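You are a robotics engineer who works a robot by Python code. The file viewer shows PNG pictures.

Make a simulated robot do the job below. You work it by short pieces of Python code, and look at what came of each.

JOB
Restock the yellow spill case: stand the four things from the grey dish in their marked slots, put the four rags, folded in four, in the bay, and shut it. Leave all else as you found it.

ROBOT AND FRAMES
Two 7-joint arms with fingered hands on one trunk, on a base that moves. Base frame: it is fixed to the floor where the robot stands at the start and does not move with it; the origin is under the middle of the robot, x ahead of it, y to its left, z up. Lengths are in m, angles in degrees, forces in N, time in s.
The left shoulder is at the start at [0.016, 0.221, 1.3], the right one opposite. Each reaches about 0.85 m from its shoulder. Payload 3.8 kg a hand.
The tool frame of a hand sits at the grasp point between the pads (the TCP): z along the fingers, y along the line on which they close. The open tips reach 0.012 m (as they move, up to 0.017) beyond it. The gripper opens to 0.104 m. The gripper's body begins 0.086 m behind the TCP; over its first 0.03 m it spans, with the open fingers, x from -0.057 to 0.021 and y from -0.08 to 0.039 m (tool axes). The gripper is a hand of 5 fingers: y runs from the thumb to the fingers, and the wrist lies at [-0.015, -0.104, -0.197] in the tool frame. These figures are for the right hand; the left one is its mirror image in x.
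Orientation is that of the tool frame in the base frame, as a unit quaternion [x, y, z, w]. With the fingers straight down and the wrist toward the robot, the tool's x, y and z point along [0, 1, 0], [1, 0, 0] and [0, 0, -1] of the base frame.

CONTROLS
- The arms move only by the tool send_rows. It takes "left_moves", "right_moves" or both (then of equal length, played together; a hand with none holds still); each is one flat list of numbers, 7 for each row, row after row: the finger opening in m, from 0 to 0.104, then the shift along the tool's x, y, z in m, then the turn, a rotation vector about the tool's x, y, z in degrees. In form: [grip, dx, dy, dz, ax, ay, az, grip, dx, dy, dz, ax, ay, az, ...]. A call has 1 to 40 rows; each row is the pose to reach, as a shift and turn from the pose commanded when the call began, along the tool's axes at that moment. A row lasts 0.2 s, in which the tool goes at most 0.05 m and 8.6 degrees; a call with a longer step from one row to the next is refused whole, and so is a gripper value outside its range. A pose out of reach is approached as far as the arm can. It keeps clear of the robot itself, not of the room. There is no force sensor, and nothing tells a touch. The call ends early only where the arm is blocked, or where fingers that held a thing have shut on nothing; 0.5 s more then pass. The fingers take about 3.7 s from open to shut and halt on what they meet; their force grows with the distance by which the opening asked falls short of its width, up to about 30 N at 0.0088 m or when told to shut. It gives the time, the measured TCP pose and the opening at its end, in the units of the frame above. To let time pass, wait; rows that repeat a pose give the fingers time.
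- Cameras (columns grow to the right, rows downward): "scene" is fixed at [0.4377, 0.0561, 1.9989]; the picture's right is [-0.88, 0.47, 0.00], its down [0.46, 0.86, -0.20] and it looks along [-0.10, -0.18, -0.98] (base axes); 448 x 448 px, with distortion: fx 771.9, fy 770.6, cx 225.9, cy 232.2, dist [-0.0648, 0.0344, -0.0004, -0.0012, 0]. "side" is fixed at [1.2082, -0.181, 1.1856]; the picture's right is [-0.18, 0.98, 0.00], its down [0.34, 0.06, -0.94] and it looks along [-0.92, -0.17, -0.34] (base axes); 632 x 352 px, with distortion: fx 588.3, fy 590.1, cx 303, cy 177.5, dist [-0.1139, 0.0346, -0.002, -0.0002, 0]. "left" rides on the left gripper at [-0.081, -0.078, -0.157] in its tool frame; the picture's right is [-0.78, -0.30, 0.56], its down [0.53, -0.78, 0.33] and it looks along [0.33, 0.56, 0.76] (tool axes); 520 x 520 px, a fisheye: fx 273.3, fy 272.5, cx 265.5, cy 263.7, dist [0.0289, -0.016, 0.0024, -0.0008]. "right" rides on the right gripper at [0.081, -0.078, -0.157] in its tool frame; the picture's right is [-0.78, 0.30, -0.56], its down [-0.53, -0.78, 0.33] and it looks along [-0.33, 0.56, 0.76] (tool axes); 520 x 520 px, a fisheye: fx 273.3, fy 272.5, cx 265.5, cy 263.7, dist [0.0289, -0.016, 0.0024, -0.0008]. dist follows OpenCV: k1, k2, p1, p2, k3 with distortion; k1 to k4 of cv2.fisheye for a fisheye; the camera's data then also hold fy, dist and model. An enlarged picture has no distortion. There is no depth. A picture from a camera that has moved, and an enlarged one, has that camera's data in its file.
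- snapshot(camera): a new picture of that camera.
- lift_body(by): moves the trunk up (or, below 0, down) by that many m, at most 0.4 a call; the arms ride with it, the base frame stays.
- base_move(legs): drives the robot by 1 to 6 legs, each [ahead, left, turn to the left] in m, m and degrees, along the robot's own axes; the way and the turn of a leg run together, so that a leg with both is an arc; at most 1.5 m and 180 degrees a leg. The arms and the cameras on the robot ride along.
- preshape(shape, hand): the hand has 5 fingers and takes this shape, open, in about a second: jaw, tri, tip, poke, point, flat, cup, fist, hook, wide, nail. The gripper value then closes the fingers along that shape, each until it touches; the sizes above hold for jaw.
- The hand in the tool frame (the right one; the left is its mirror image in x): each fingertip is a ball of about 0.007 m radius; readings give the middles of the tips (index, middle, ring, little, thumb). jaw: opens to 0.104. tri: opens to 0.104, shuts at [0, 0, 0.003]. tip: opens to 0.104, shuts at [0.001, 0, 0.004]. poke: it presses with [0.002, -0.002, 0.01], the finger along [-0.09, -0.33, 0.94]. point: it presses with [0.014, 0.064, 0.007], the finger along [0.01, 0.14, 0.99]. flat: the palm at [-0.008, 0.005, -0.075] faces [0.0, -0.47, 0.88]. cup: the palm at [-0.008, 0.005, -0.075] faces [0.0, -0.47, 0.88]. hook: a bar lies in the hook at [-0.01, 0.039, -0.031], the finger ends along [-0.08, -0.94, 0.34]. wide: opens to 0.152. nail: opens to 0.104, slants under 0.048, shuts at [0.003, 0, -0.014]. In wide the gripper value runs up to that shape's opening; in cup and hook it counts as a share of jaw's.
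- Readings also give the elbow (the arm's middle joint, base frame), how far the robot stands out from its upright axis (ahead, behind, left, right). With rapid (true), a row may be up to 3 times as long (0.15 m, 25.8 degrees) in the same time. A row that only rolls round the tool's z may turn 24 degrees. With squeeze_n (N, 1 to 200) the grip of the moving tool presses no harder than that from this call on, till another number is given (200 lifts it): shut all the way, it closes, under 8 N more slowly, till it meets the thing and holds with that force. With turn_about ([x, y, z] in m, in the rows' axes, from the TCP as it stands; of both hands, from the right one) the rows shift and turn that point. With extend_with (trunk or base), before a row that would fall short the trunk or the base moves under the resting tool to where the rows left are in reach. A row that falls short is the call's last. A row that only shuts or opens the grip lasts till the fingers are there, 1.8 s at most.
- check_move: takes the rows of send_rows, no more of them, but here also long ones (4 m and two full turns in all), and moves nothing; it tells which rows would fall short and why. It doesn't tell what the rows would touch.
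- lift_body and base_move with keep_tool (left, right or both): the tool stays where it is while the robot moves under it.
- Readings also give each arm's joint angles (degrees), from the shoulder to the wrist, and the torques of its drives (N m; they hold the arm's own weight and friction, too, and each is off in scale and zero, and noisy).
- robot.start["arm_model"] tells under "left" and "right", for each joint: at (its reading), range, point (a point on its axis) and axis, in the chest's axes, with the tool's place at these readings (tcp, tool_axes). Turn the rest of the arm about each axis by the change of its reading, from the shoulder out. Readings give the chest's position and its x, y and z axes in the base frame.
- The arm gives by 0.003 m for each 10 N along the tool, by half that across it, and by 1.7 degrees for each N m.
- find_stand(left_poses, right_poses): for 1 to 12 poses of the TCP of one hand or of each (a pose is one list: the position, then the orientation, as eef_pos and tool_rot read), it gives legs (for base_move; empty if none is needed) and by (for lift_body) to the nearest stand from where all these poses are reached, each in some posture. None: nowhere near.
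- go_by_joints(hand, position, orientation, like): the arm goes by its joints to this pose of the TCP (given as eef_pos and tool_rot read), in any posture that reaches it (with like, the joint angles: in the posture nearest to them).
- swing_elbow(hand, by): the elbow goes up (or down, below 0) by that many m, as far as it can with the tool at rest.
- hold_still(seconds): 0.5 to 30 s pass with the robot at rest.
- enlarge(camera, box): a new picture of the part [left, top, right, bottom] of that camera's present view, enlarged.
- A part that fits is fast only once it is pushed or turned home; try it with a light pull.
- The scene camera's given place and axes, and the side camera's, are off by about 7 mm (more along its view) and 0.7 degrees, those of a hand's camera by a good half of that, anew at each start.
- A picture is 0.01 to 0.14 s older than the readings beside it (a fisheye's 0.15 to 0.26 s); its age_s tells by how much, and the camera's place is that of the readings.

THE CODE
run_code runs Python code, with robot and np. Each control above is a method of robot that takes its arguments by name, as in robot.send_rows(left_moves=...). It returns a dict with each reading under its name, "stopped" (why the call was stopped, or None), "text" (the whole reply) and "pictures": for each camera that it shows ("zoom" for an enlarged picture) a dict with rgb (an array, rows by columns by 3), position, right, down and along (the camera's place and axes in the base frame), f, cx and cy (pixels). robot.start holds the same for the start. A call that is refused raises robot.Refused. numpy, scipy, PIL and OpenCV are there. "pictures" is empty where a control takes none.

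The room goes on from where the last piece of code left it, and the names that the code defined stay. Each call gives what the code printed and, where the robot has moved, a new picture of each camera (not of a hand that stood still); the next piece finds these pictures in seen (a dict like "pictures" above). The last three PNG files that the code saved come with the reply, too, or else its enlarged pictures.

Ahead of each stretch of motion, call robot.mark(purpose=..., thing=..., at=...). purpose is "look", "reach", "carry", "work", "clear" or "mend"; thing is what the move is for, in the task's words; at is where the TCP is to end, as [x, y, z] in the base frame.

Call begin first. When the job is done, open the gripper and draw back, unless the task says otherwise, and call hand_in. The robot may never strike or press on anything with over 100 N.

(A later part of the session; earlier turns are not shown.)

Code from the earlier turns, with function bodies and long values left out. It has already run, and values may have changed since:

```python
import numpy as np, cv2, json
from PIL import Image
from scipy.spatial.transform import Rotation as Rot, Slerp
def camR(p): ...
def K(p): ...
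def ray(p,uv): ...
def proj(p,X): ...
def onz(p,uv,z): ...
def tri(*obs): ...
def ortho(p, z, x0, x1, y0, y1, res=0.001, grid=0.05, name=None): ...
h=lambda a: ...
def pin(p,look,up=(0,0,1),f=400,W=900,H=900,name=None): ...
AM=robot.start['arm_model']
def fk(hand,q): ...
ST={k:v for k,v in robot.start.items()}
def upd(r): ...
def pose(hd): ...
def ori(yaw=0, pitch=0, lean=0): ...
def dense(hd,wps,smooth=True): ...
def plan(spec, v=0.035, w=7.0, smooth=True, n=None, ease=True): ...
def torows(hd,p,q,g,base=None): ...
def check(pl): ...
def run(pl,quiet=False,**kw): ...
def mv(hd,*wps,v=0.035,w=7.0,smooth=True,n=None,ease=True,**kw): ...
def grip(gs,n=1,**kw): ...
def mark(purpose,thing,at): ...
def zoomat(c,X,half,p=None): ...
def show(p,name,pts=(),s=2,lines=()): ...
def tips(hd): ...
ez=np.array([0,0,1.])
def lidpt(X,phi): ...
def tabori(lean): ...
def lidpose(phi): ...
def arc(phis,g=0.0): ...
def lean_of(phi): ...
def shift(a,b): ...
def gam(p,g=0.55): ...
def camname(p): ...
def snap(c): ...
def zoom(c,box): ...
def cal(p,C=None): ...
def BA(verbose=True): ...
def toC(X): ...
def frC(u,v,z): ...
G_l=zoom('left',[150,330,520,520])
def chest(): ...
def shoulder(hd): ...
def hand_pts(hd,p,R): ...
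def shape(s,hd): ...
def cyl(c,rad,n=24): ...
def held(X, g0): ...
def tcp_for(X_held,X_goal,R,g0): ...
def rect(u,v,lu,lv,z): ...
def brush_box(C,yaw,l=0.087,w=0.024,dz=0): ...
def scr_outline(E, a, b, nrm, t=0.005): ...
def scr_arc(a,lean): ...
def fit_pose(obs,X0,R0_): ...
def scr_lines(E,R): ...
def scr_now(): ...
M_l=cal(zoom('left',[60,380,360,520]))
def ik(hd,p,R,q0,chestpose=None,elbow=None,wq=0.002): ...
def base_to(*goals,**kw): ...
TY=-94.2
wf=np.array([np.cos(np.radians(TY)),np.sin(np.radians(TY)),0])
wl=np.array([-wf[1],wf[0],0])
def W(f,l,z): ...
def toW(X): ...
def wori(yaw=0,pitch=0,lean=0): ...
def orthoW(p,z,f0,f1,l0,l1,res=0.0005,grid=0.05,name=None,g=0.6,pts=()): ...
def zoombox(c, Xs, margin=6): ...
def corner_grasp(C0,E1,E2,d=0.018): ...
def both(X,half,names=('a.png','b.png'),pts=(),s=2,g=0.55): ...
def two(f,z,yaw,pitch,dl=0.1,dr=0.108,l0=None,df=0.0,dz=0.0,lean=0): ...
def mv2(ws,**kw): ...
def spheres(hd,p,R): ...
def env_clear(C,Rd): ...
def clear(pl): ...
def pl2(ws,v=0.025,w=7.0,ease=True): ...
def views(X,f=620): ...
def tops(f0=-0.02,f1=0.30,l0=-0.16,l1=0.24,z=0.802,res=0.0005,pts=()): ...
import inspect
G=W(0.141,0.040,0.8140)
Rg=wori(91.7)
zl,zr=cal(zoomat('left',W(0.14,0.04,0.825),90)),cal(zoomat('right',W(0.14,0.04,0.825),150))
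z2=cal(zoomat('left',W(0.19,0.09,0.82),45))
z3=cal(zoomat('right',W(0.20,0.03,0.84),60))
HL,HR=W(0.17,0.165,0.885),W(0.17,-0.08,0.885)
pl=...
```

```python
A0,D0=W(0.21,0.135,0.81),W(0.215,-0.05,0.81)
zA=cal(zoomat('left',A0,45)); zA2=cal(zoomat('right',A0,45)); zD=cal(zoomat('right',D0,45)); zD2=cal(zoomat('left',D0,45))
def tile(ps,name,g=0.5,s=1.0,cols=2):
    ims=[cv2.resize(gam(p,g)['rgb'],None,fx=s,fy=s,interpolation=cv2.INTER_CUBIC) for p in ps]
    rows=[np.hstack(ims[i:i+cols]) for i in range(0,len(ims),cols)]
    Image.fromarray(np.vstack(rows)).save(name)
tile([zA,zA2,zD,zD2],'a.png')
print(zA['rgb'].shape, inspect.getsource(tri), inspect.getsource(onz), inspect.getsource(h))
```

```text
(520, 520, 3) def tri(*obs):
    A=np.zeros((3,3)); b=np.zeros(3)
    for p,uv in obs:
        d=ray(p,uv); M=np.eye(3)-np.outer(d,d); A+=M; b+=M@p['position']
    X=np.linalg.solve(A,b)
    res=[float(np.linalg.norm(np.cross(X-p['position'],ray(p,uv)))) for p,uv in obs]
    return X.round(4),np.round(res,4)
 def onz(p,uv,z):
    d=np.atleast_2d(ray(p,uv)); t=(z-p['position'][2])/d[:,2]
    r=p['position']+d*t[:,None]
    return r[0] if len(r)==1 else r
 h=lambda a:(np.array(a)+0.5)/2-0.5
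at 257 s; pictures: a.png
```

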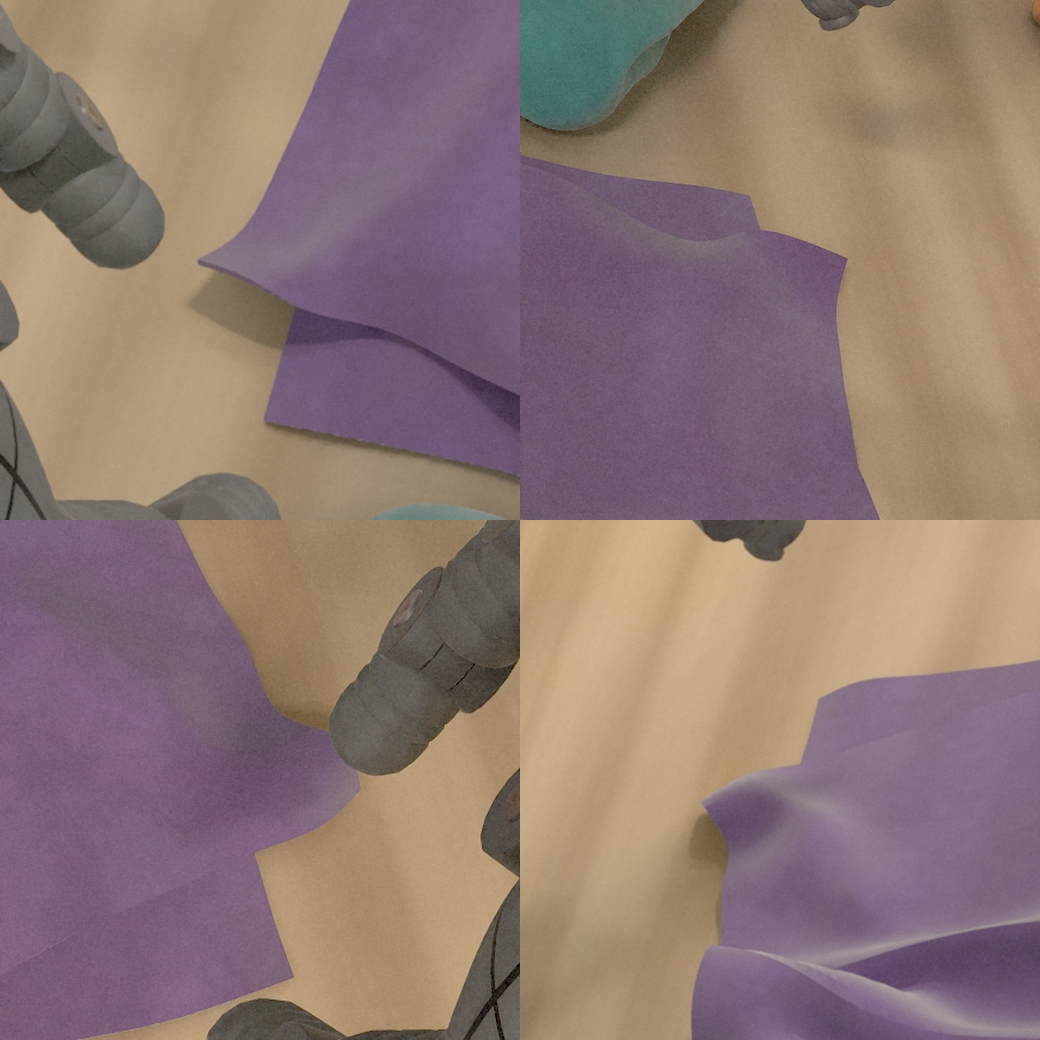

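```python
A,ra=tri((zA,(198,262)),(zA2,(327,258))); D,rd=tri((zD,(360,270)),(zD2,(183,284)))
print(toW(A),ra,toW(D),rd)
print('own cam',toW(onz(zA,(198,262),A[2])),toW(onz(zD,(360,270),D[2])))
print('A edges',toW(onz(zA,(350,0),0.805)),toW(onz(zA,(520,392),0.808)),'D edges',toW(onz(zD,(178,0),0.805)),toW(onz(zD,(0,445),0.805)))
def chest_at(b,dz=0.0):
    x,y,th=ST['robot x, y, heading']; c,Rc=chest()
    Rz=Rot.from_euler('z',b[2]-th,degrees=True).as_matrix()
    return Rz@(c-[x,y,0])+[b[0],b[1],dz],Rz@Rc
def Wb(f,l,yaw=0): p=W(f,l,0); return (float(p[0]),float(p[1]),float(TY+yaw))
def iktraj(hd,poses,b=None,dz=0,q0=None,verbose=False):
    cp=chest_at(b,dz) if b else chest(); q=np.array(q0 if q0 is not None else ST[hd+'_joint angles'],float); lo,hi=np.array(AM[hd]['range']).T; out=[]
    for p,R in poses:
        q,P,e=ik(hd,p,R,q,cp); out.append((q,P,e))
        if verbose: print(hd,q,'err',e,'elbow',toW(P[3]),'wrist',toW(P[5]))
    Q=np.array([o[0] for o in out]); return out,max(o[2] for o in out),np.minimum(Q-lo,hi-Q).min(0).round(0)
lt=-0.04
def Rm(l,z,yl=-112,yr=-22,fc=0.113,sp=0.215,pitch=0):
    return (W(fc+sp/2,l,z),wori(yl,pitch)),(W(fc-sp/2,l,z),wori(yr,pitch))
tr=[two(0.18,1.0,45,0,l0=0.04),( (W(0.2,0.07,1.06),wori(-80)),(W(0.07,-0.09,1.06),wori(12)) ),Rm(lt,1.07),Rm(lt+0.08,0.98),Rm(lt+0.18,0.905),Rm(lt+0.1,0.88),Rm(lt+0.025,0.826)]
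for b in [Wb(-0.328,0,0.4),Wb(-0.33,0.0,-15),Wb(-0.33,0.06,-25),Wb(-0.35,0.1,-30),Wb(-0.36,0.05,-20)]:
    for dz in (0,0.05):
        print(np.round(b,3),dz,[ (hd,)+iktraj(hd,[t[i] for t in tr],b,dz)[1:] for i,hd in enumerate(('left','right'))])
```

```text
[0.2223 0.1424 0.812 ] [0.002 0.002] [ 0.2381 -0.0614  0.8039] [0.0013 0.0013]
own cam [0.2199 0.1425 0.812 ] [ 0.2397 -0.0612  0.8039]
A edges [0.2089 0.0849 0.805 ] [0.1538 0.15   0.808 ] D edges [ 0.2173 -0.0016  0.805 ] [ 0.1578 -0.0741  0.805 ]
[  0.901   0.53  -93.8  ] 0 [('left', 0.0131, array([ 93.,  14., 103.,   9.,  86.,  18.,  66.])), ('right', 0.0, array([84., 16., 31.,  9., 99.,  0., 42.]))]
[  0.901   0.53  -93.8  ] 0.05 [('left', 0.0235, array([ 97.,  14., 104.,   9.,  88.,  22.,  57.])), ('right', 0.0, array([ 96.,  16.,  35.,  10., 103.,   0.,  46.]))]
[   0.901    0.532 -109.2  ] 0 [('left', 0.0, array([ 82.,  39., 108.,  28.,  79.,  16.,  81.])), ('right', 0.0, array([94.,  5., 38., 19., 96.,  0., 58.]))]
[   0.901    0.532 -109.2  ] 0.05 [('left', 0.0, array([ 78.,  31., 108.,  19.,  81.,  20.,  68.])), ('right', 0.0, array([105.,   6.,  43.,  20.,  98.,   0.,  64.]))]
[   0.961    0.528 -119.2  ] 0 [('left', 0.0, array([ 67.,  42., 121.,  20.,  86.,  14.,  89.])), ('right', 0.0, array([100.,  11.,  49.,  18.,  89.,   1.,  77.]))]
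[   0.961    0.528 -119.2  ] 0.05 [('left', 0.0, array([ 62.,  38., 120.,  23.,  86.,  19.,  80.])), ('right', 0.0, array([104.,  12.,  53.,  19.,  90.,   4.,  81.]))]
[   1.003    0.545 -124.2  ] 0 [('left', 0.0, array([ 68.,  41., 123.,  22.,  87.,  16.,  88.])), ('right', 0.0, array([99., 14., 55., 23., 85.,  6., 85.]))]
[   1.003    0.545 -124.2  ] 0.05 [('left', 0.0, array([ 64.,  36., 122.,  25.,  88.,  20.,  78.])), ('right', 0.0, array([103.,  14.,  58.,  24.,  86.,  10.,  89.]))]
[   0.953    0.559 -114.2  ] 0 [('left', 0.0, array([ 86.,  32., 110.,  21.,  82.,  18.,  75.])), ('right', 0.0, array([99., 11., 52., 22., 89.,  1., 77.]))]
[   0.953    0.559 -114.2  ] 0.05 [('left', 0.0088, array([ 82.,  28., 111.,   9.,  83.,  22.,  66.])), ('right', 0.0, array([104.,  11.,  56.,  23.,  90.,   5.,  80.]))]
at 257 s; pictures: none, as the robot has not moved
```

```python
def tipspots(g,yaw,gap): 
    d=(wf*np.cos(np.radians(yaw))+wl*np.sin(np.radians(yaw)))*(gap/2+0.0075); g=np.array([g[0],g[1],0.805]); return [g,g+d,g-d]
gA,yA=W(0.191,0.1215,0.8130),-53.6; gD,yD=W(0.204,-0.042,0.8130),58
a=orthoW(zA,0.805,0.15,0.26,0.07,0.18,res=0.00022,grid=0.02,pts=tipspots(gA,yA,0.028),g=0.5)
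b=orthoW(zD,0.805,0.15,0.26,-0.10,0.01,res=0.00022,grid=0.02,pts=tipspots(gD,yD,0.028),g=0.5)
n=min(a.shape[0],b.shape[0]); Image.fromarray(np.hstack([a[:n],b[:n]])).save('a.png')
```

```text
at 257 s; pictures: a.png
```

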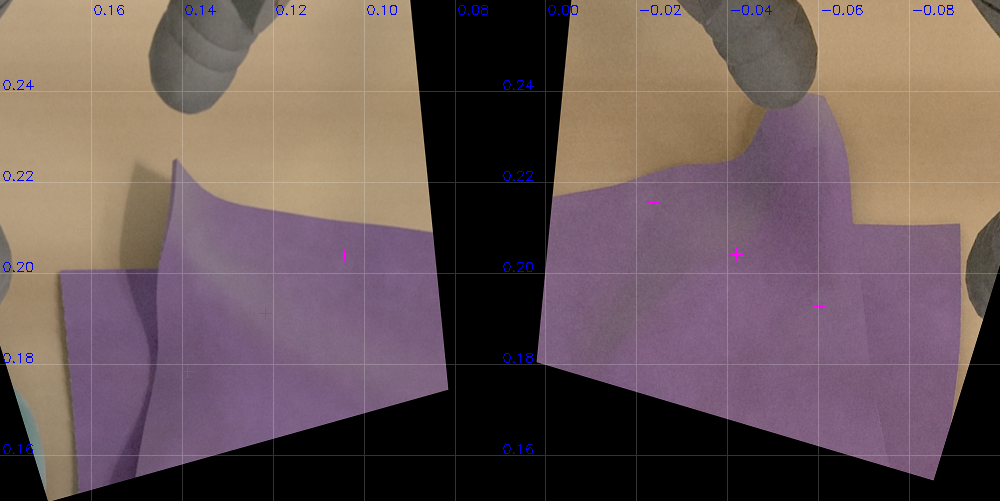

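```python
gA,yA=W(0.193,0.123,0.8135),-53.6; gD,yD=W(0.204,-0.045,0.8135),61
pl=plan({'left':[(gA+ez*0.025,wori(yA),0.028),(gA,wori(yA),0.028)],'right':[(gD+ez*0.025,wori(yD),0.028),(gD,wori(yD),0.028)]},v=[0.025,0.012])
c=clear(pl)
if c['hands']>0.015:
    mark('reach','purple rag corners',gD); run(pl)
    grip({'left':0.0,'right':0.0},n=1,squeeze_n=5)
    zl,zr=cal(zoomat('left',gA,50)),cal(zoomat('right',gD,50)); tile([zl,zr],'a.png')
```

```text
clear {'lid': 0.073, 'shelf': 0.226, 'wall': 0.379, 'case': 0.113, 'hands': 0.069}
left rows 6 at [0.9856 0.0012 0.8161] err mm [-0.1 -0.6  2.6] deg 0.5 grip 0.0263 elbow [1.2329, 0.335, 1.0549] q [32.6, 29.1, -41.0, 77.1, 60.3, -53.8, -33.8]
right rows 6 at [0.8174 0.0032 0.8154] err mm [0.1 0.1 1.9] deg 0.3 grip 0.0271 elbow [0.5549, 0.3127, 1.1131] q [55.0, 27.1, -75.8, 68.2, 78.5, -40.8, -29.7]
{'left': 0.0, 'right': 0.0}
at 261 s; pictures: scene, right, left, side, a.png
```

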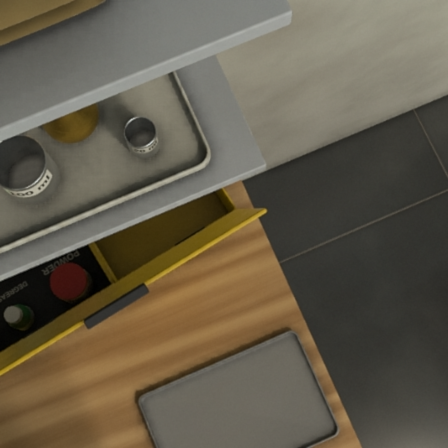

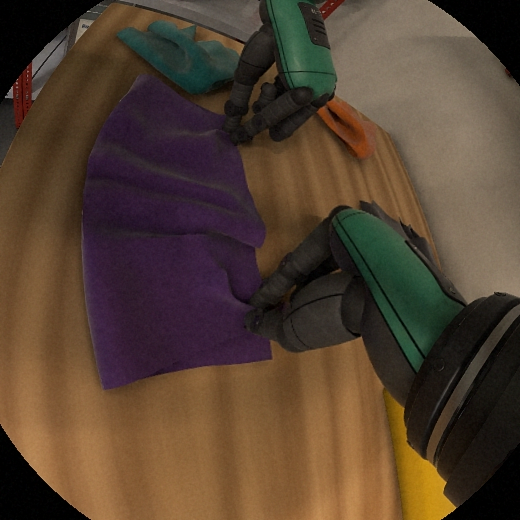

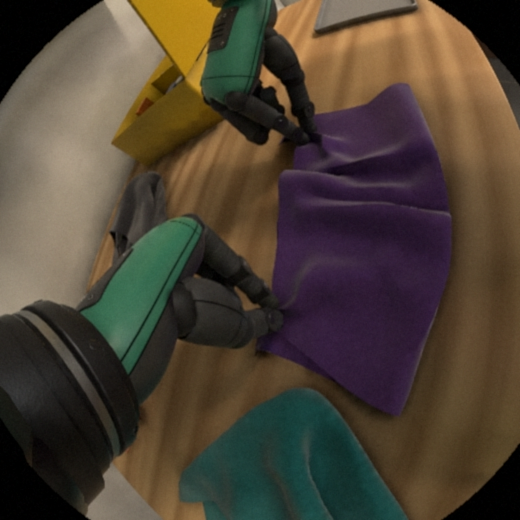

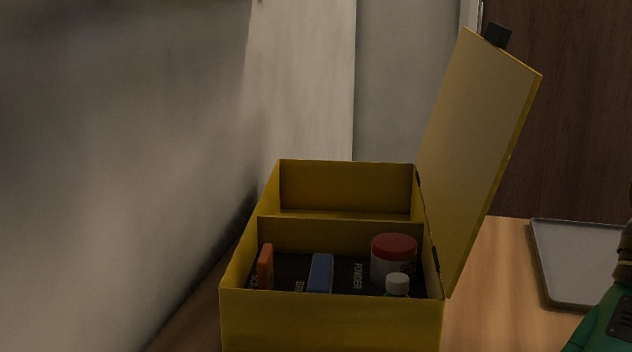

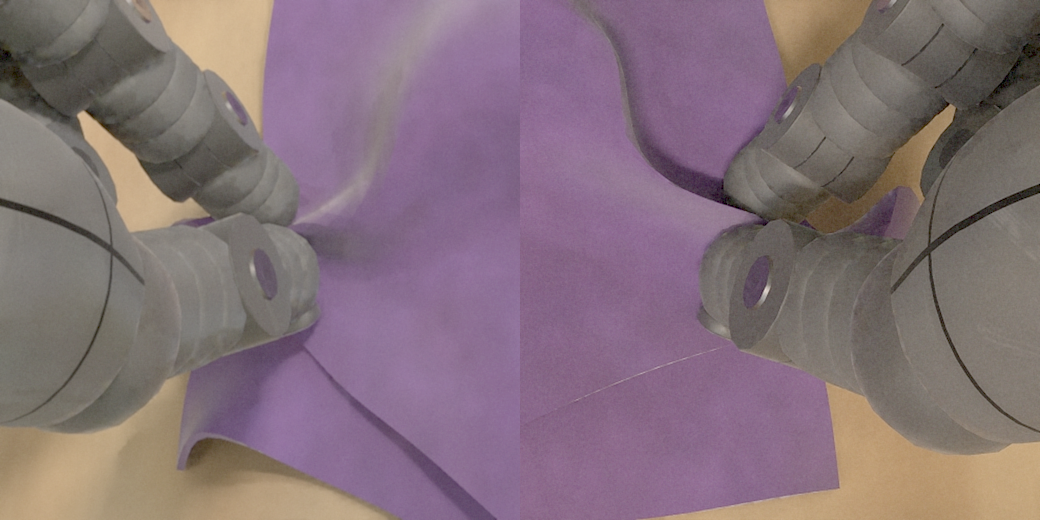

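```python
mark('work','purple rag',W(0.11,-0.07,1.07))
mv2([((gA+ez*0.03,wori(yA),0.0),(gD+ez*0.03,wori(yD),0.0)),((W(0.17,0.135,0.91),wori(-53),0.0),(W(0.17,-0.06,0.91),wori(50),0.0))],v=0.025)
ql,qr=views(W(0.15,0.04,0.85))
```

```text
left rows 6 at [0.9996 0.0239 0.9068] err mm [ 0.2  0.1 -3.2] deg 0.3 grip 0.0 elbow [1.2751, 0.342, 1.078] q [33.2, 38.4, -38.3, 95.4, 61.7, -63.6, -22.7]
right rows 6 at [0.8047 0.0382 0.9069] err mm [-0.2  0.1 -3.1] deg 0.4 grip 0.0 elbow [0.4919, 0.3371, 1.148] q [58.9, 41.5, -75.5, 96.0, 62.5, -47.1, 3.9]
at 263 s; pictures: scene, right, left, side, a.png, b.png
```

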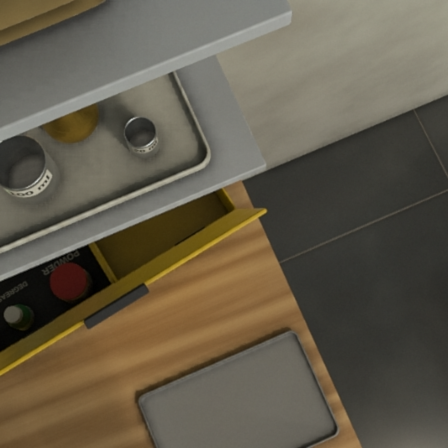

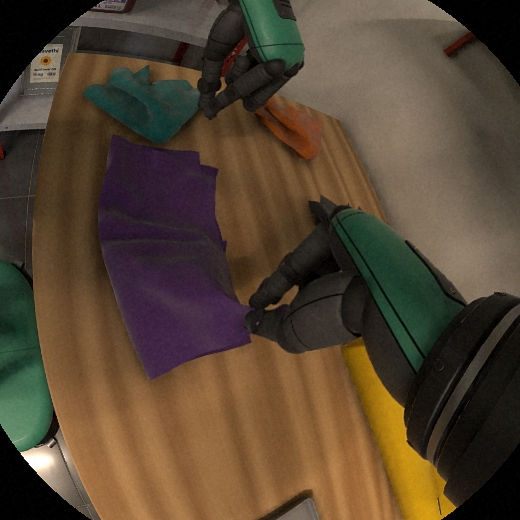

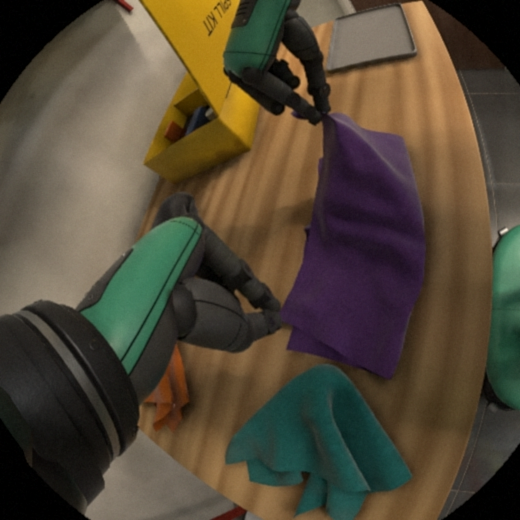

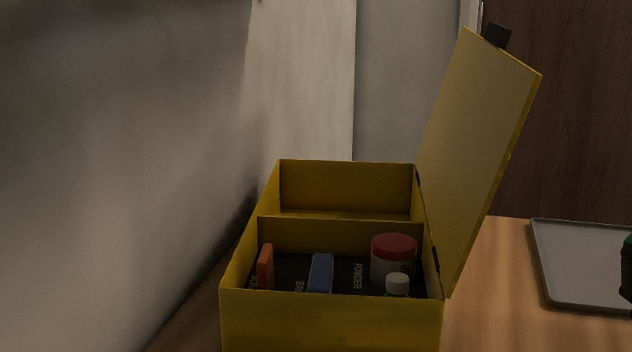

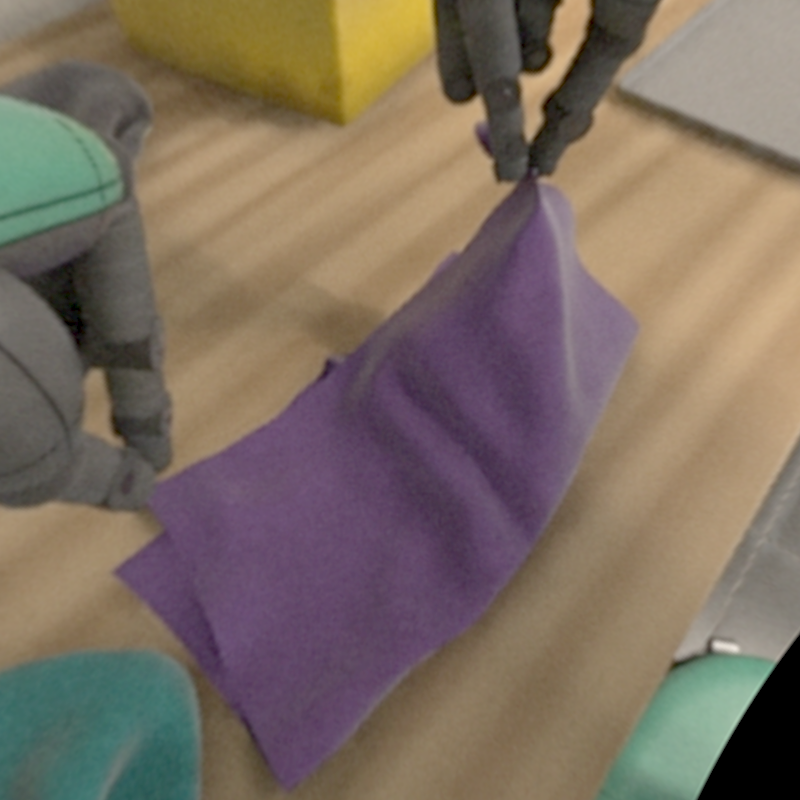

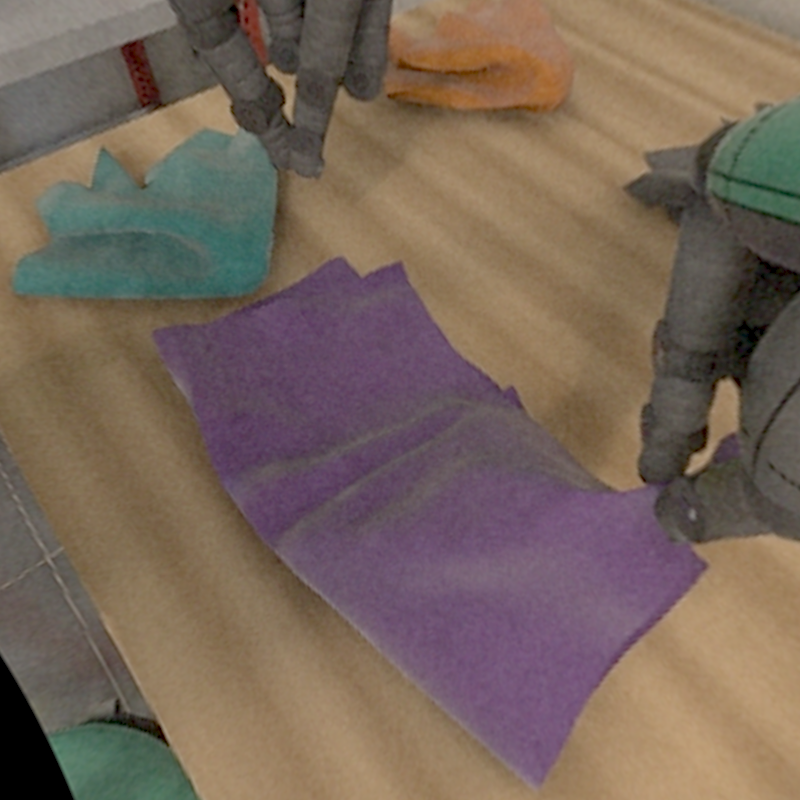

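```python
zA=cal(zoomat('left',W(0.19,0.11,0.805),50)); zA2=cal(zoomat('right',W(0.19,0.11,0.805),50))
a=orthoW(zA,0.804,0.13,0.25,0.06,0.18,res=0.00024,grid=0.02,g=0.5); b=orthoW(zA2,0.804,0.13,0.25,0.06,0.18,res=0.00024,grid=0.02,g=0.5)
Image.fromarray(np.hstack([a,b])).save('a.png')
```

```text
at 267 s; pictures: a.png
```

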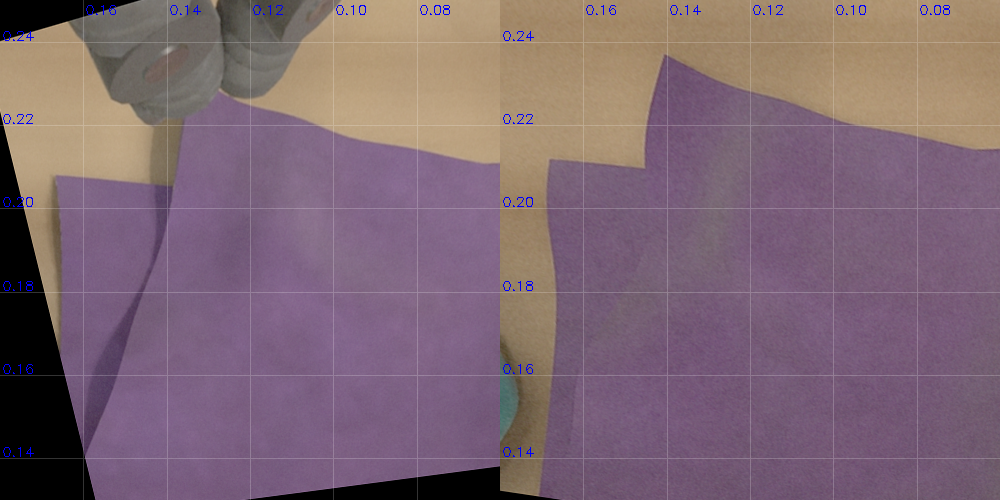

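```python
gA,yA=W(0.1955,0.1147,0.8142),-59
mark('mend','purple rag corner',gA)
pl=plan({'left':[(gA+ez*0.025,wori(yA),0.04),(gA,wori(yA),0.04)]},v=[0.03,0.012]); clear(pl); run(pl)
grip({'left':0.0},n=1,squeeze_n=5)
z0=cal(zoomat('left',gA,50))
mv('left',(gA+ez*0.02,wori(yA),0.0),(W(0.18,0.13,0.88),wori(-55),0.0),v=[0.012,0.025])
z1=cal(zoomat('left',pose('left')[0],70)); z2=cal(zoomat('right',pose('left')[0],70)); tile([z0,z1,z2],'a.png',cols=3)
```

```text
clear {'lid': 0.23, 'shelf': 0.217, 'wall': 0.387, 'case': 0.239, 'hands': 0.086}
left rows 9 at [ 0.977  -0.0002  0.8158] err mm [-0.2 -0.1  1.6] deg 0.3 grip 0.0408 elbow [1.224, 0.3241, 1.0601] q [35.4, 27.4, -42.4, 73.1, 64.7, -56.0, -41.1]
{'left': 0.0}
left rows 5 at [0.9939 0.0145 0.8782] err mm [ 0.3  0.3 -1.8] deg 0.6 grip 0.0 elbow [1.2621, 0.3389, 1.0701] q [33.1, 35.4, -39.5, 89.7, 61.2, -60.8, -27.5]
at 275 s; pictures: scene, left, side, a.png
```

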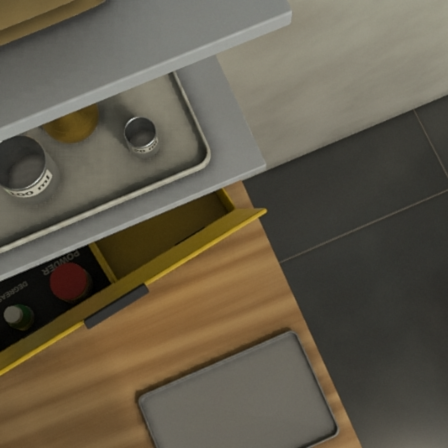

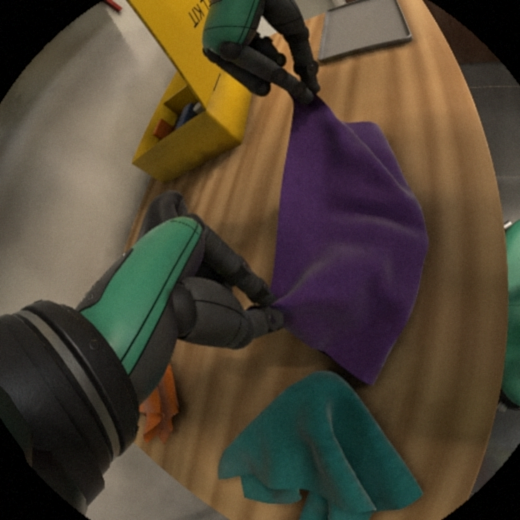

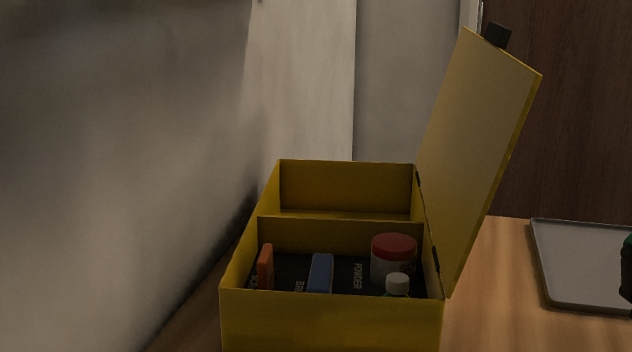

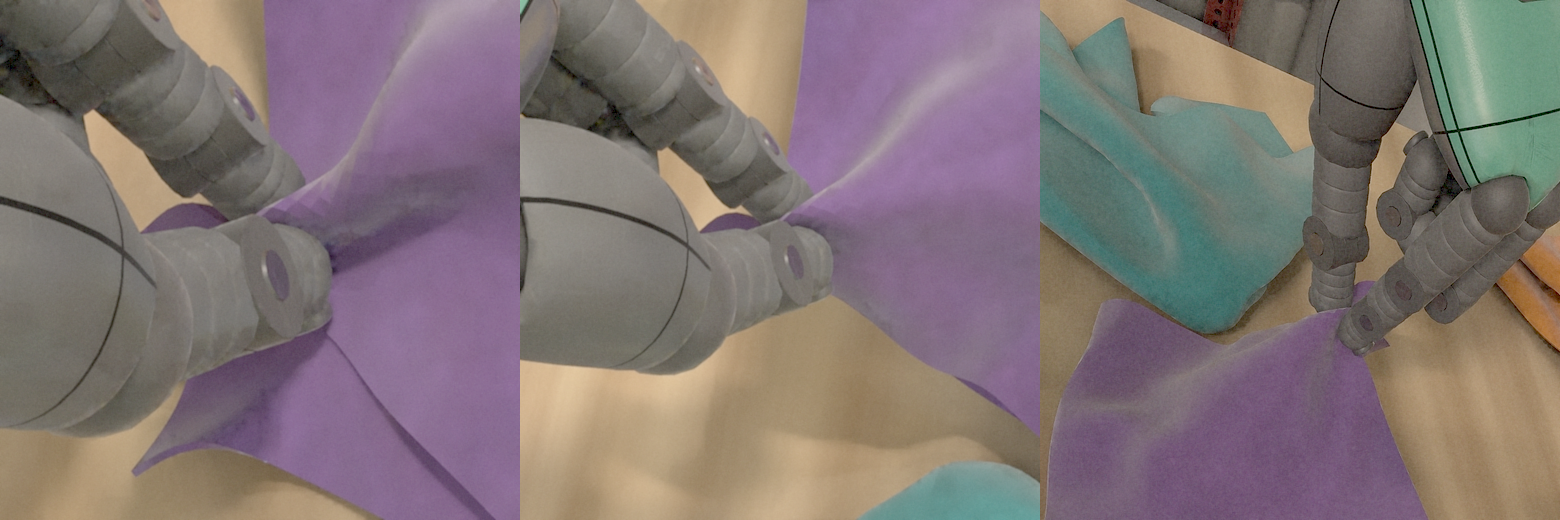

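```python
def fs(left=(),right=()):
    kw={}
    if left: kw['left_poses']=[[*map(float,p),*map(float,R.as_quat())] for p,R in left]
    if right: kw['right_poses']=[[*map(float,p),*map(float,R.as_quat())] for p,R in right]
    r=robot.find_stand(**kw); print(r['text'][:400]); return r
tr=[Rm(lt,1.06,yr=-5,yl=-100),Rm(lt+0.08,0.98,yr=-10,yl=-105),Rm(lt+0.18,0.905,yr=-15),Rm(lt+0.1,0.88),Rm(lt+0.025,0.826)]
r=fs([t[0] for t in tr],[t[1] for t in tr])
for yaw in (0,20,35):
    oh=[(W(-0.008,0.03,0.80),wori(yaw,80)),(W(-0.06,0.03,0.785),wori(yaw,80))]
    r=fs(right=oh)
    for b in [Wb(-0.35,0.1,-30),Wb(-0.36,0.17,-35),Wb(-0.38,0.22,-40),Wb(-0.45,0.2,0)]:
        o,e,m=iktraj('right',oh,b); c,Rc=chest_at(b)
        print(yaw,np.round(b,2),e,m,'wrist in body',(Rc.T@(o[0][1][5]-c)).round(3),'elbow',(Rc.T@(o[0][1][3]-c)).round(3), [ (hd,)+iktraj(hd,[t[i] for t in tr],b,0)[1:2] for i,hd in enumerate(('left','right'))])
```

```text
legs: [[0.0, 0.0, -15.0]]
by: -0.1
legs: [[-0.15, 0.075, 0.0]]
by: -0.2
0 [   1.      0.54 -124.2 ] 0.0 [ 72.  25.  70.  43. 119.  31. 145.] wrist in body [ 0.195 -0.009 -0.535] elbow [ 0.098 -0.204 -0.287] [('left', 0.0), ('right', 0.0)]
0 [   1.07    0.55 -129.2 ] 0.0 [ 77.  29.  69.  42. 119.  34. 153.] wrist in body [ 0.244 -0.047 -0.534] elbow [ 0.125 -0.222 -0.281] [('left', 0.0), ('right', 0.0)]
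0 [   1.12    0.57 -134.2 ] 0.0 [ 84.  24.  66.  30. 119.  34. 161.] wrist in body [ 0.294 -0.055 -0.532] elbow [ 0.157 -0.197 -0.268] [('left', 0.0042), ('right', 0.0)]
0 [  1.11   0.64 -94.2 ] 0.0 [ 68.  43.  91.  51. 106.  28. 147.] wrist in body [ 0.27  -0.185 -0.533] elbow [ 0.095 -0.298 -0.278] [('left', 0.1113), ('right', 0.0)]
legs: [[-0.15, 0.075, 0.0]]
by: -0.1
20 [   1.      0.54 -124.2 ] 0.0 [ 80.  32.  61.  44. 125.  36. 160.] wrist in body [ 0.247 -0.062 -0.534] elbow [ 0.137 -0.238 -0.276] [('left', 0.0), ('right', 0.0)]
20 [   1.07    0.55 -129.2 ] 0.0 [ 87.  32.  59.  37. 126.  34. 170.] wrist in body [ 0.3   -0.095 -0.532] elbow [ 0.166 -0.235 -0.265] [('left', 0.0), ('right', 0.0)]
20 [   1.12    0.57 -134.2 ] 0.0023 [ 94.  18.  54.  10. 124.  28. 158.] wrist in body [ 0.352 -0.098 -0.525] elbow [ 0.187 -0.165 -0.247] [('left', 0.0042), ('right', 0.0)]
20 [  1.11   0.64 -94.2 ] 0.0 [ 76.  51.  80.  48. 112.  29. 162.] wrist in body [ 0.288 -0.257 -0.532] elbow [ 0.121 -0.333 -0.259] [('left', 0.1113), ('right', 0.0)]
legs: [[0.0, 0.15, 0.0]]
by: -0.1
35 [   1.      0.54 -124.2 ] 0.0 [ 88.  31.  54.  37. 129.  33. 167.] wrist in body [ 0.295 -0.089 -0.532] elbow [ 0.169 -0.232 -0.263] [('left', 0.0), ('right', 0.0)]
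35 [   1.07    0.55 -129.2 ] 0.0002 [ 94.  22.  49.  15. 128.  25. 154.] wrist in body [ 0.35  -0.118 -0.529] elbow [ 0.189 -0.187 -0.25 ] [('left', 0.0), ('right', 0.0)]
35 [   1.12    0.57 -134.2 ] 0.0127 [ 98.  19.  50.   9. 131.  21. 147.] wrist in body [ 0.39  -0.119 -0.504] elbow [ 0.205 -0.173 -0.238] [('left', 0.0042), ('right', 0.0)]
35 [  1.11   0.64 -94.2 ] 0.0 [ 83.  51.  70.  37. 117.  25. 164.] wrist in body [ 0.317 -0.304 -0.531] elbow [ 0.152 -0.332 -0.248] [('left', 0.1113), ('right', 0.0)]
at 275 s; pictures: scene, side
```

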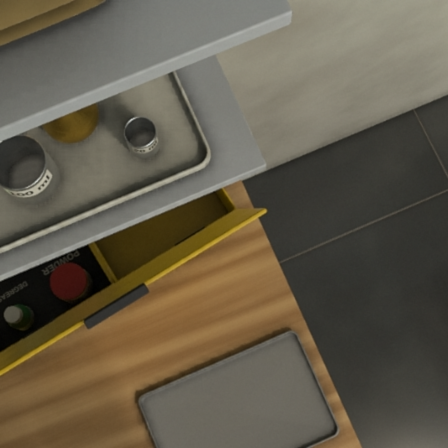

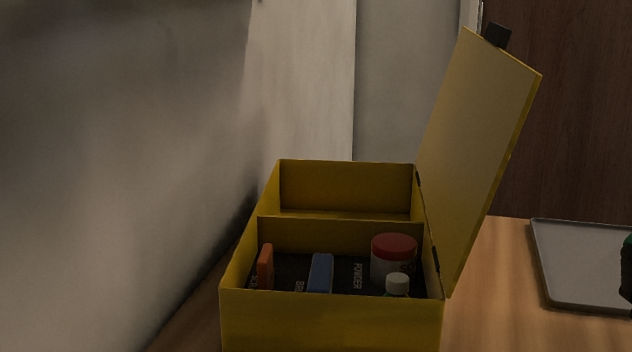

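```python
sr=cal(snap('right')); sl=cal(snap('left'))
show(gam(sr,0.5),'a.png',s=2)
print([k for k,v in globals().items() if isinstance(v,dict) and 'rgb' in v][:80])
for uv in [(3,158),(10,130),(55,128),(62,60)]: print(uv,onz(sr,uv,0.0).round(2),onz(sr,uv,0.15).round(2))
```

```text
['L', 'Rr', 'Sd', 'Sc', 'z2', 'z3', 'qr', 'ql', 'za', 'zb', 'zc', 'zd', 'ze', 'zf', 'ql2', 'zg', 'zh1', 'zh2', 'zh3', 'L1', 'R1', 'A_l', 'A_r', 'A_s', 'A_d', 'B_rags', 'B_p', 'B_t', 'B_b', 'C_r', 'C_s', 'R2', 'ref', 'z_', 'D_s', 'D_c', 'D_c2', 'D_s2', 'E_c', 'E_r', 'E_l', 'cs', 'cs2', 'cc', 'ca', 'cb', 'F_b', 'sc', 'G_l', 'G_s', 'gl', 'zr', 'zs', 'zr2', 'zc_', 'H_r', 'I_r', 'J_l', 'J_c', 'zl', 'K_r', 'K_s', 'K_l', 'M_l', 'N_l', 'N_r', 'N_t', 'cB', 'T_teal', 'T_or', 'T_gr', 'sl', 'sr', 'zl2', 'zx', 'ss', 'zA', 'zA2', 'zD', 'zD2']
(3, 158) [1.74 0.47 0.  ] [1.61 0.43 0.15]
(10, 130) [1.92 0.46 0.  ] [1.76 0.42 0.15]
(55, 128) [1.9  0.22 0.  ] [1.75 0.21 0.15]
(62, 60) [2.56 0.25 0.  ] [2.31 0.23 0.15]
at 275 s; pictures: a.png
```

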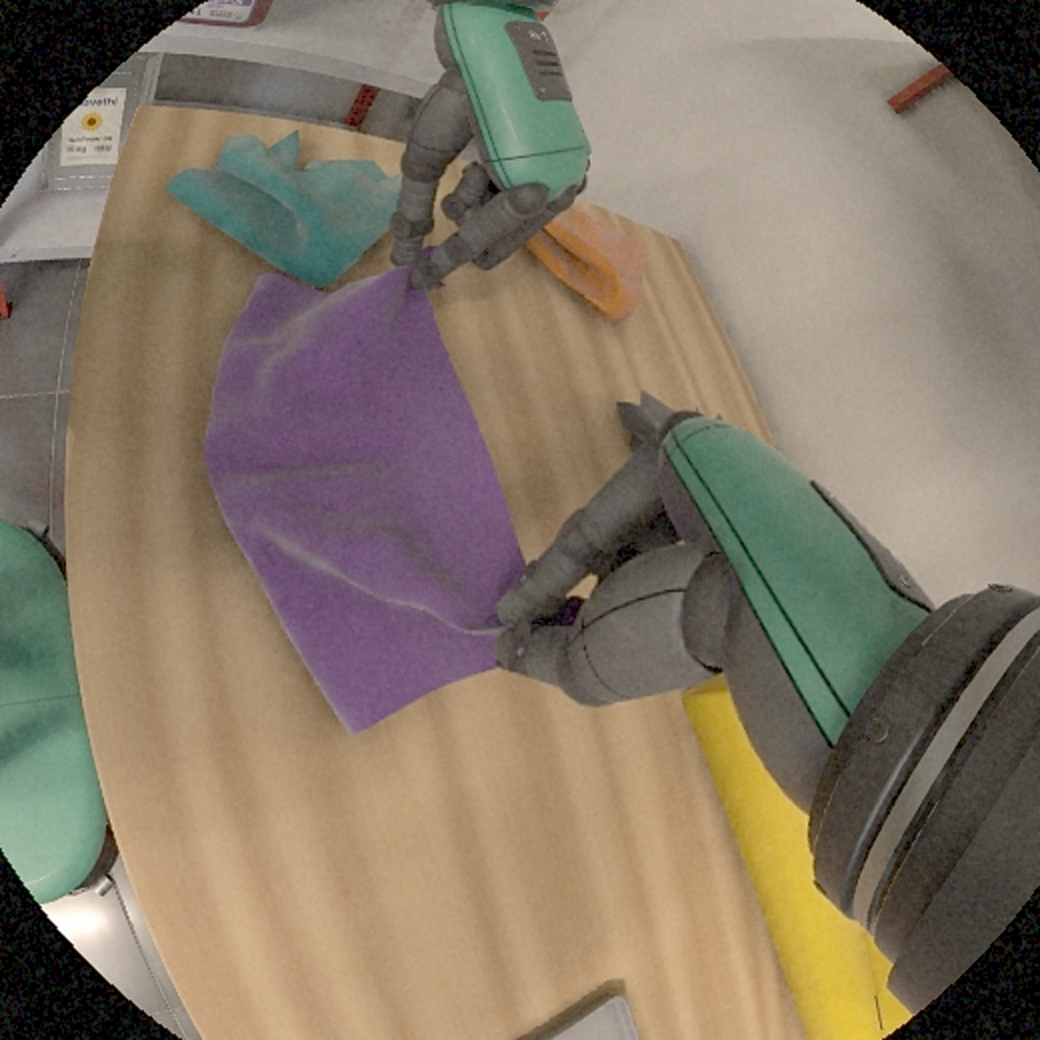

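```python
def floor(p,x0=-0.7,x1=2.0,y0=0.0,y1=1.6,res=0.003,z=0.0):
    xs=np.arange(x0,x1,res); ys=np.arange(y1,y0,-res); Y,X=np.meshgrid(ys,xs,indexing='ij'); P=np.stack([X,Y,np.full_like(X,z)],-1)
    d=P-p['position']; c=(d@p['along'])/np.linalg.norm(d,axis=-1)
    uv=proj(p,P).astype(np.float32); im=cv2.remap(gam(p,0.5)['rgb'],uv[...,0],uv[...,1],cv2.INTER_LINEAR); im[c<0.3]=0
    for x in np.arange(-0.5,2.0,0.25): cv2.line(im,(int((x-x0)/res),0),(int((x-x0)/res),im.shape[0]),(255,255,255),1); cv2.putText(im,f'{x:.2f}',(int((x-x0)/res)+2,12),0,0.4,(0,0,255),1)
    for y in np.arange(0.25,1.6,0.25): cv2.line(im,(0,int((y1-y)/res)),(im.shape[1],int((y1-y)/res)),(255,255,255),1); cv2.putText(im,f'{y:.2f}',(2,int((y1-y)/res)-2),0,0.4,(0,0,255),1)
    return im
for k in ['L','L1','A_l','E_l','G_l','J_l','K_l','M_l','R1','K_r','H_r','I_r']:
    p=globals()[k]; print(k,p['position'].round(2),p['along'].round(2),p.get('model'),p['rgb'].shape)
tile([globals()[k] for k in ['L','E_l','G_l','J_l','K_l','M_l'] if globals()[k]['rgb'].shape==(520,520,3)][:6],'a.png',cols=3)
```

```text
L [ 0.47 -0.15  1.2 ] [ 0.56  0.33 -0.76] fisheye (520, 520, 3)
L1 [0.47 0.05 1.2 ] [ 0.56  0.33 -0.76] fisheye (520, 520, 3)
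A_l [0.47 0.05 1.2 ] [ 0.56  0.33 -0.76] None (520, 520, 3)
E_l [0.32 0.4  1.16] [ 0.56  0.33 -0.76] None (520, 520, 3)
G_l [0.32 0.4  1.16] [ 0.56  0.33 -0.76] None (520, 520, 3)
J_l [0.28 0.29 1.06] [ 0.55  0.33 -0.76] None (520, 520, 3)
K_l [0.21 0.46 1.06] [ 0.55  0.33 -0.76] None (520, 520, 3)
M_l [0.2  0.58 1.06] [ 0.55  0.33 -0.76] None (520, 520, 3)
R1 [ 0.19 -0.06  1.1 ] [ 0.56 -0.34 -0.76] fisheye (520, 520, 3)
K_r [ 0.53 -0.22  1.02] [ 0.65 -0.45 -0.61] None (520, 520, 3)
H_r [ 0.58 -0.15  1.09] [ 0.58 -0.07 -0.81] None (520, 520, 3)
I_r [0.42 0.14 1.04] [ 0.53 -0.38 -0.76] None (520, 520, 3)
at 275 s; pictures: a.png
```

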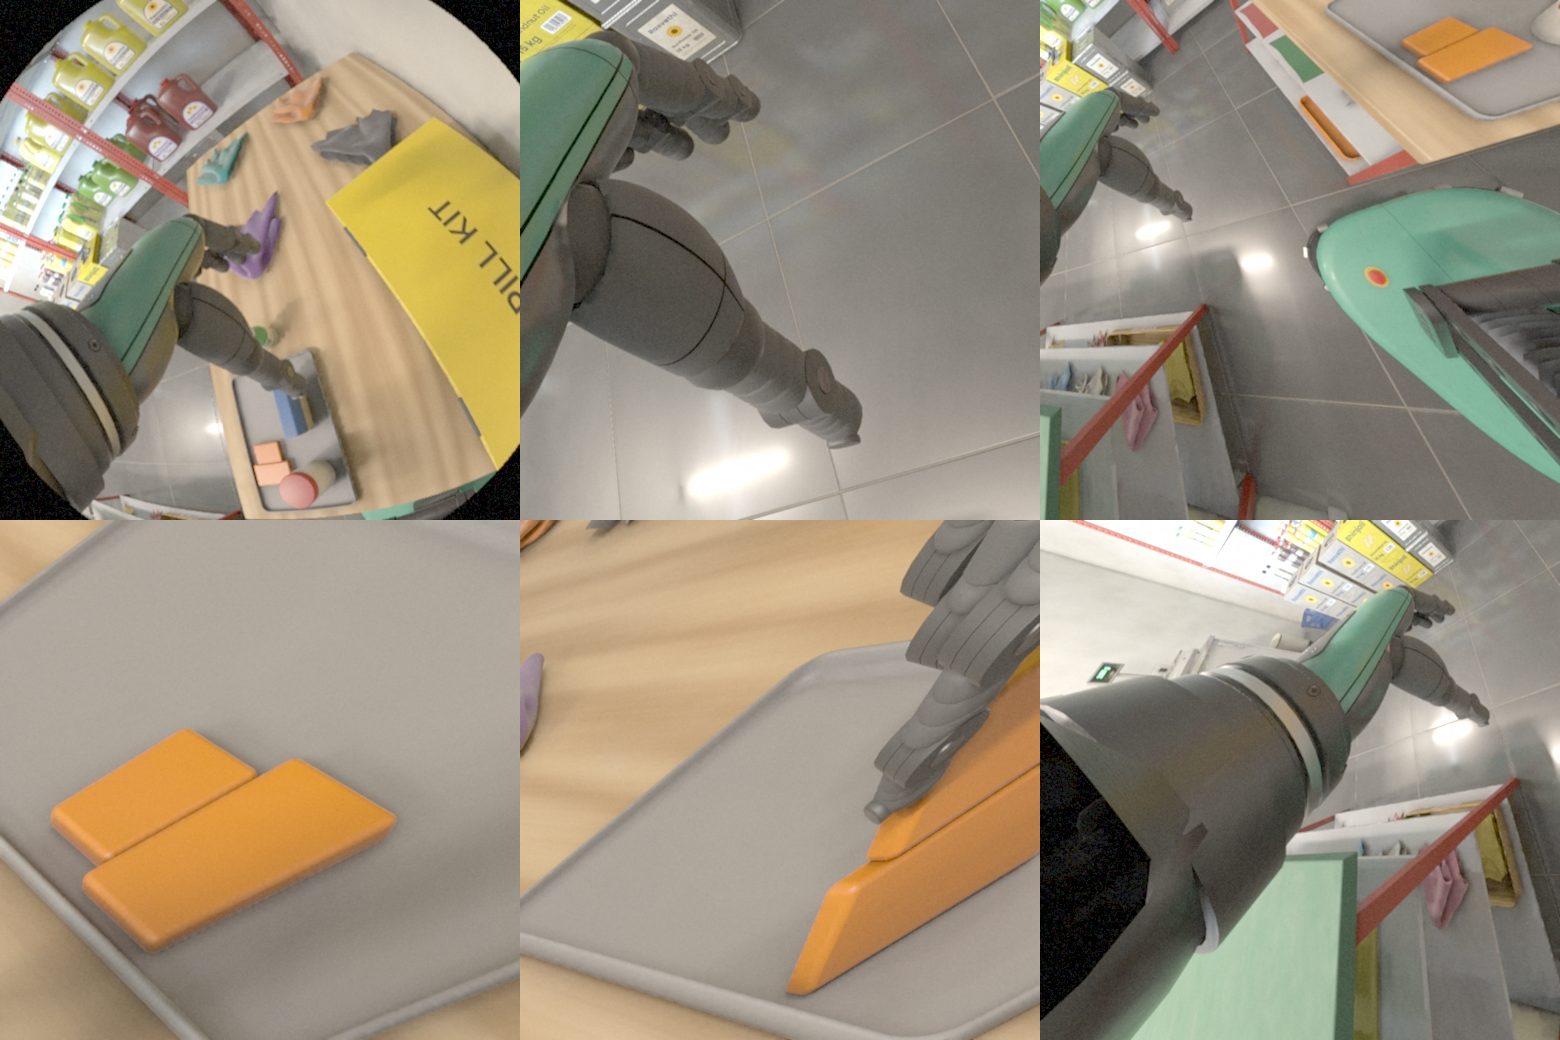

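```python
Image.fromarray(np.vstack([floor(G_l),floor(M_l)])).save('a.png')
show(gam(G_l,0.6),'b.png',s=2)
```

```text
at 275 s; pictures: a.png, b.png
```

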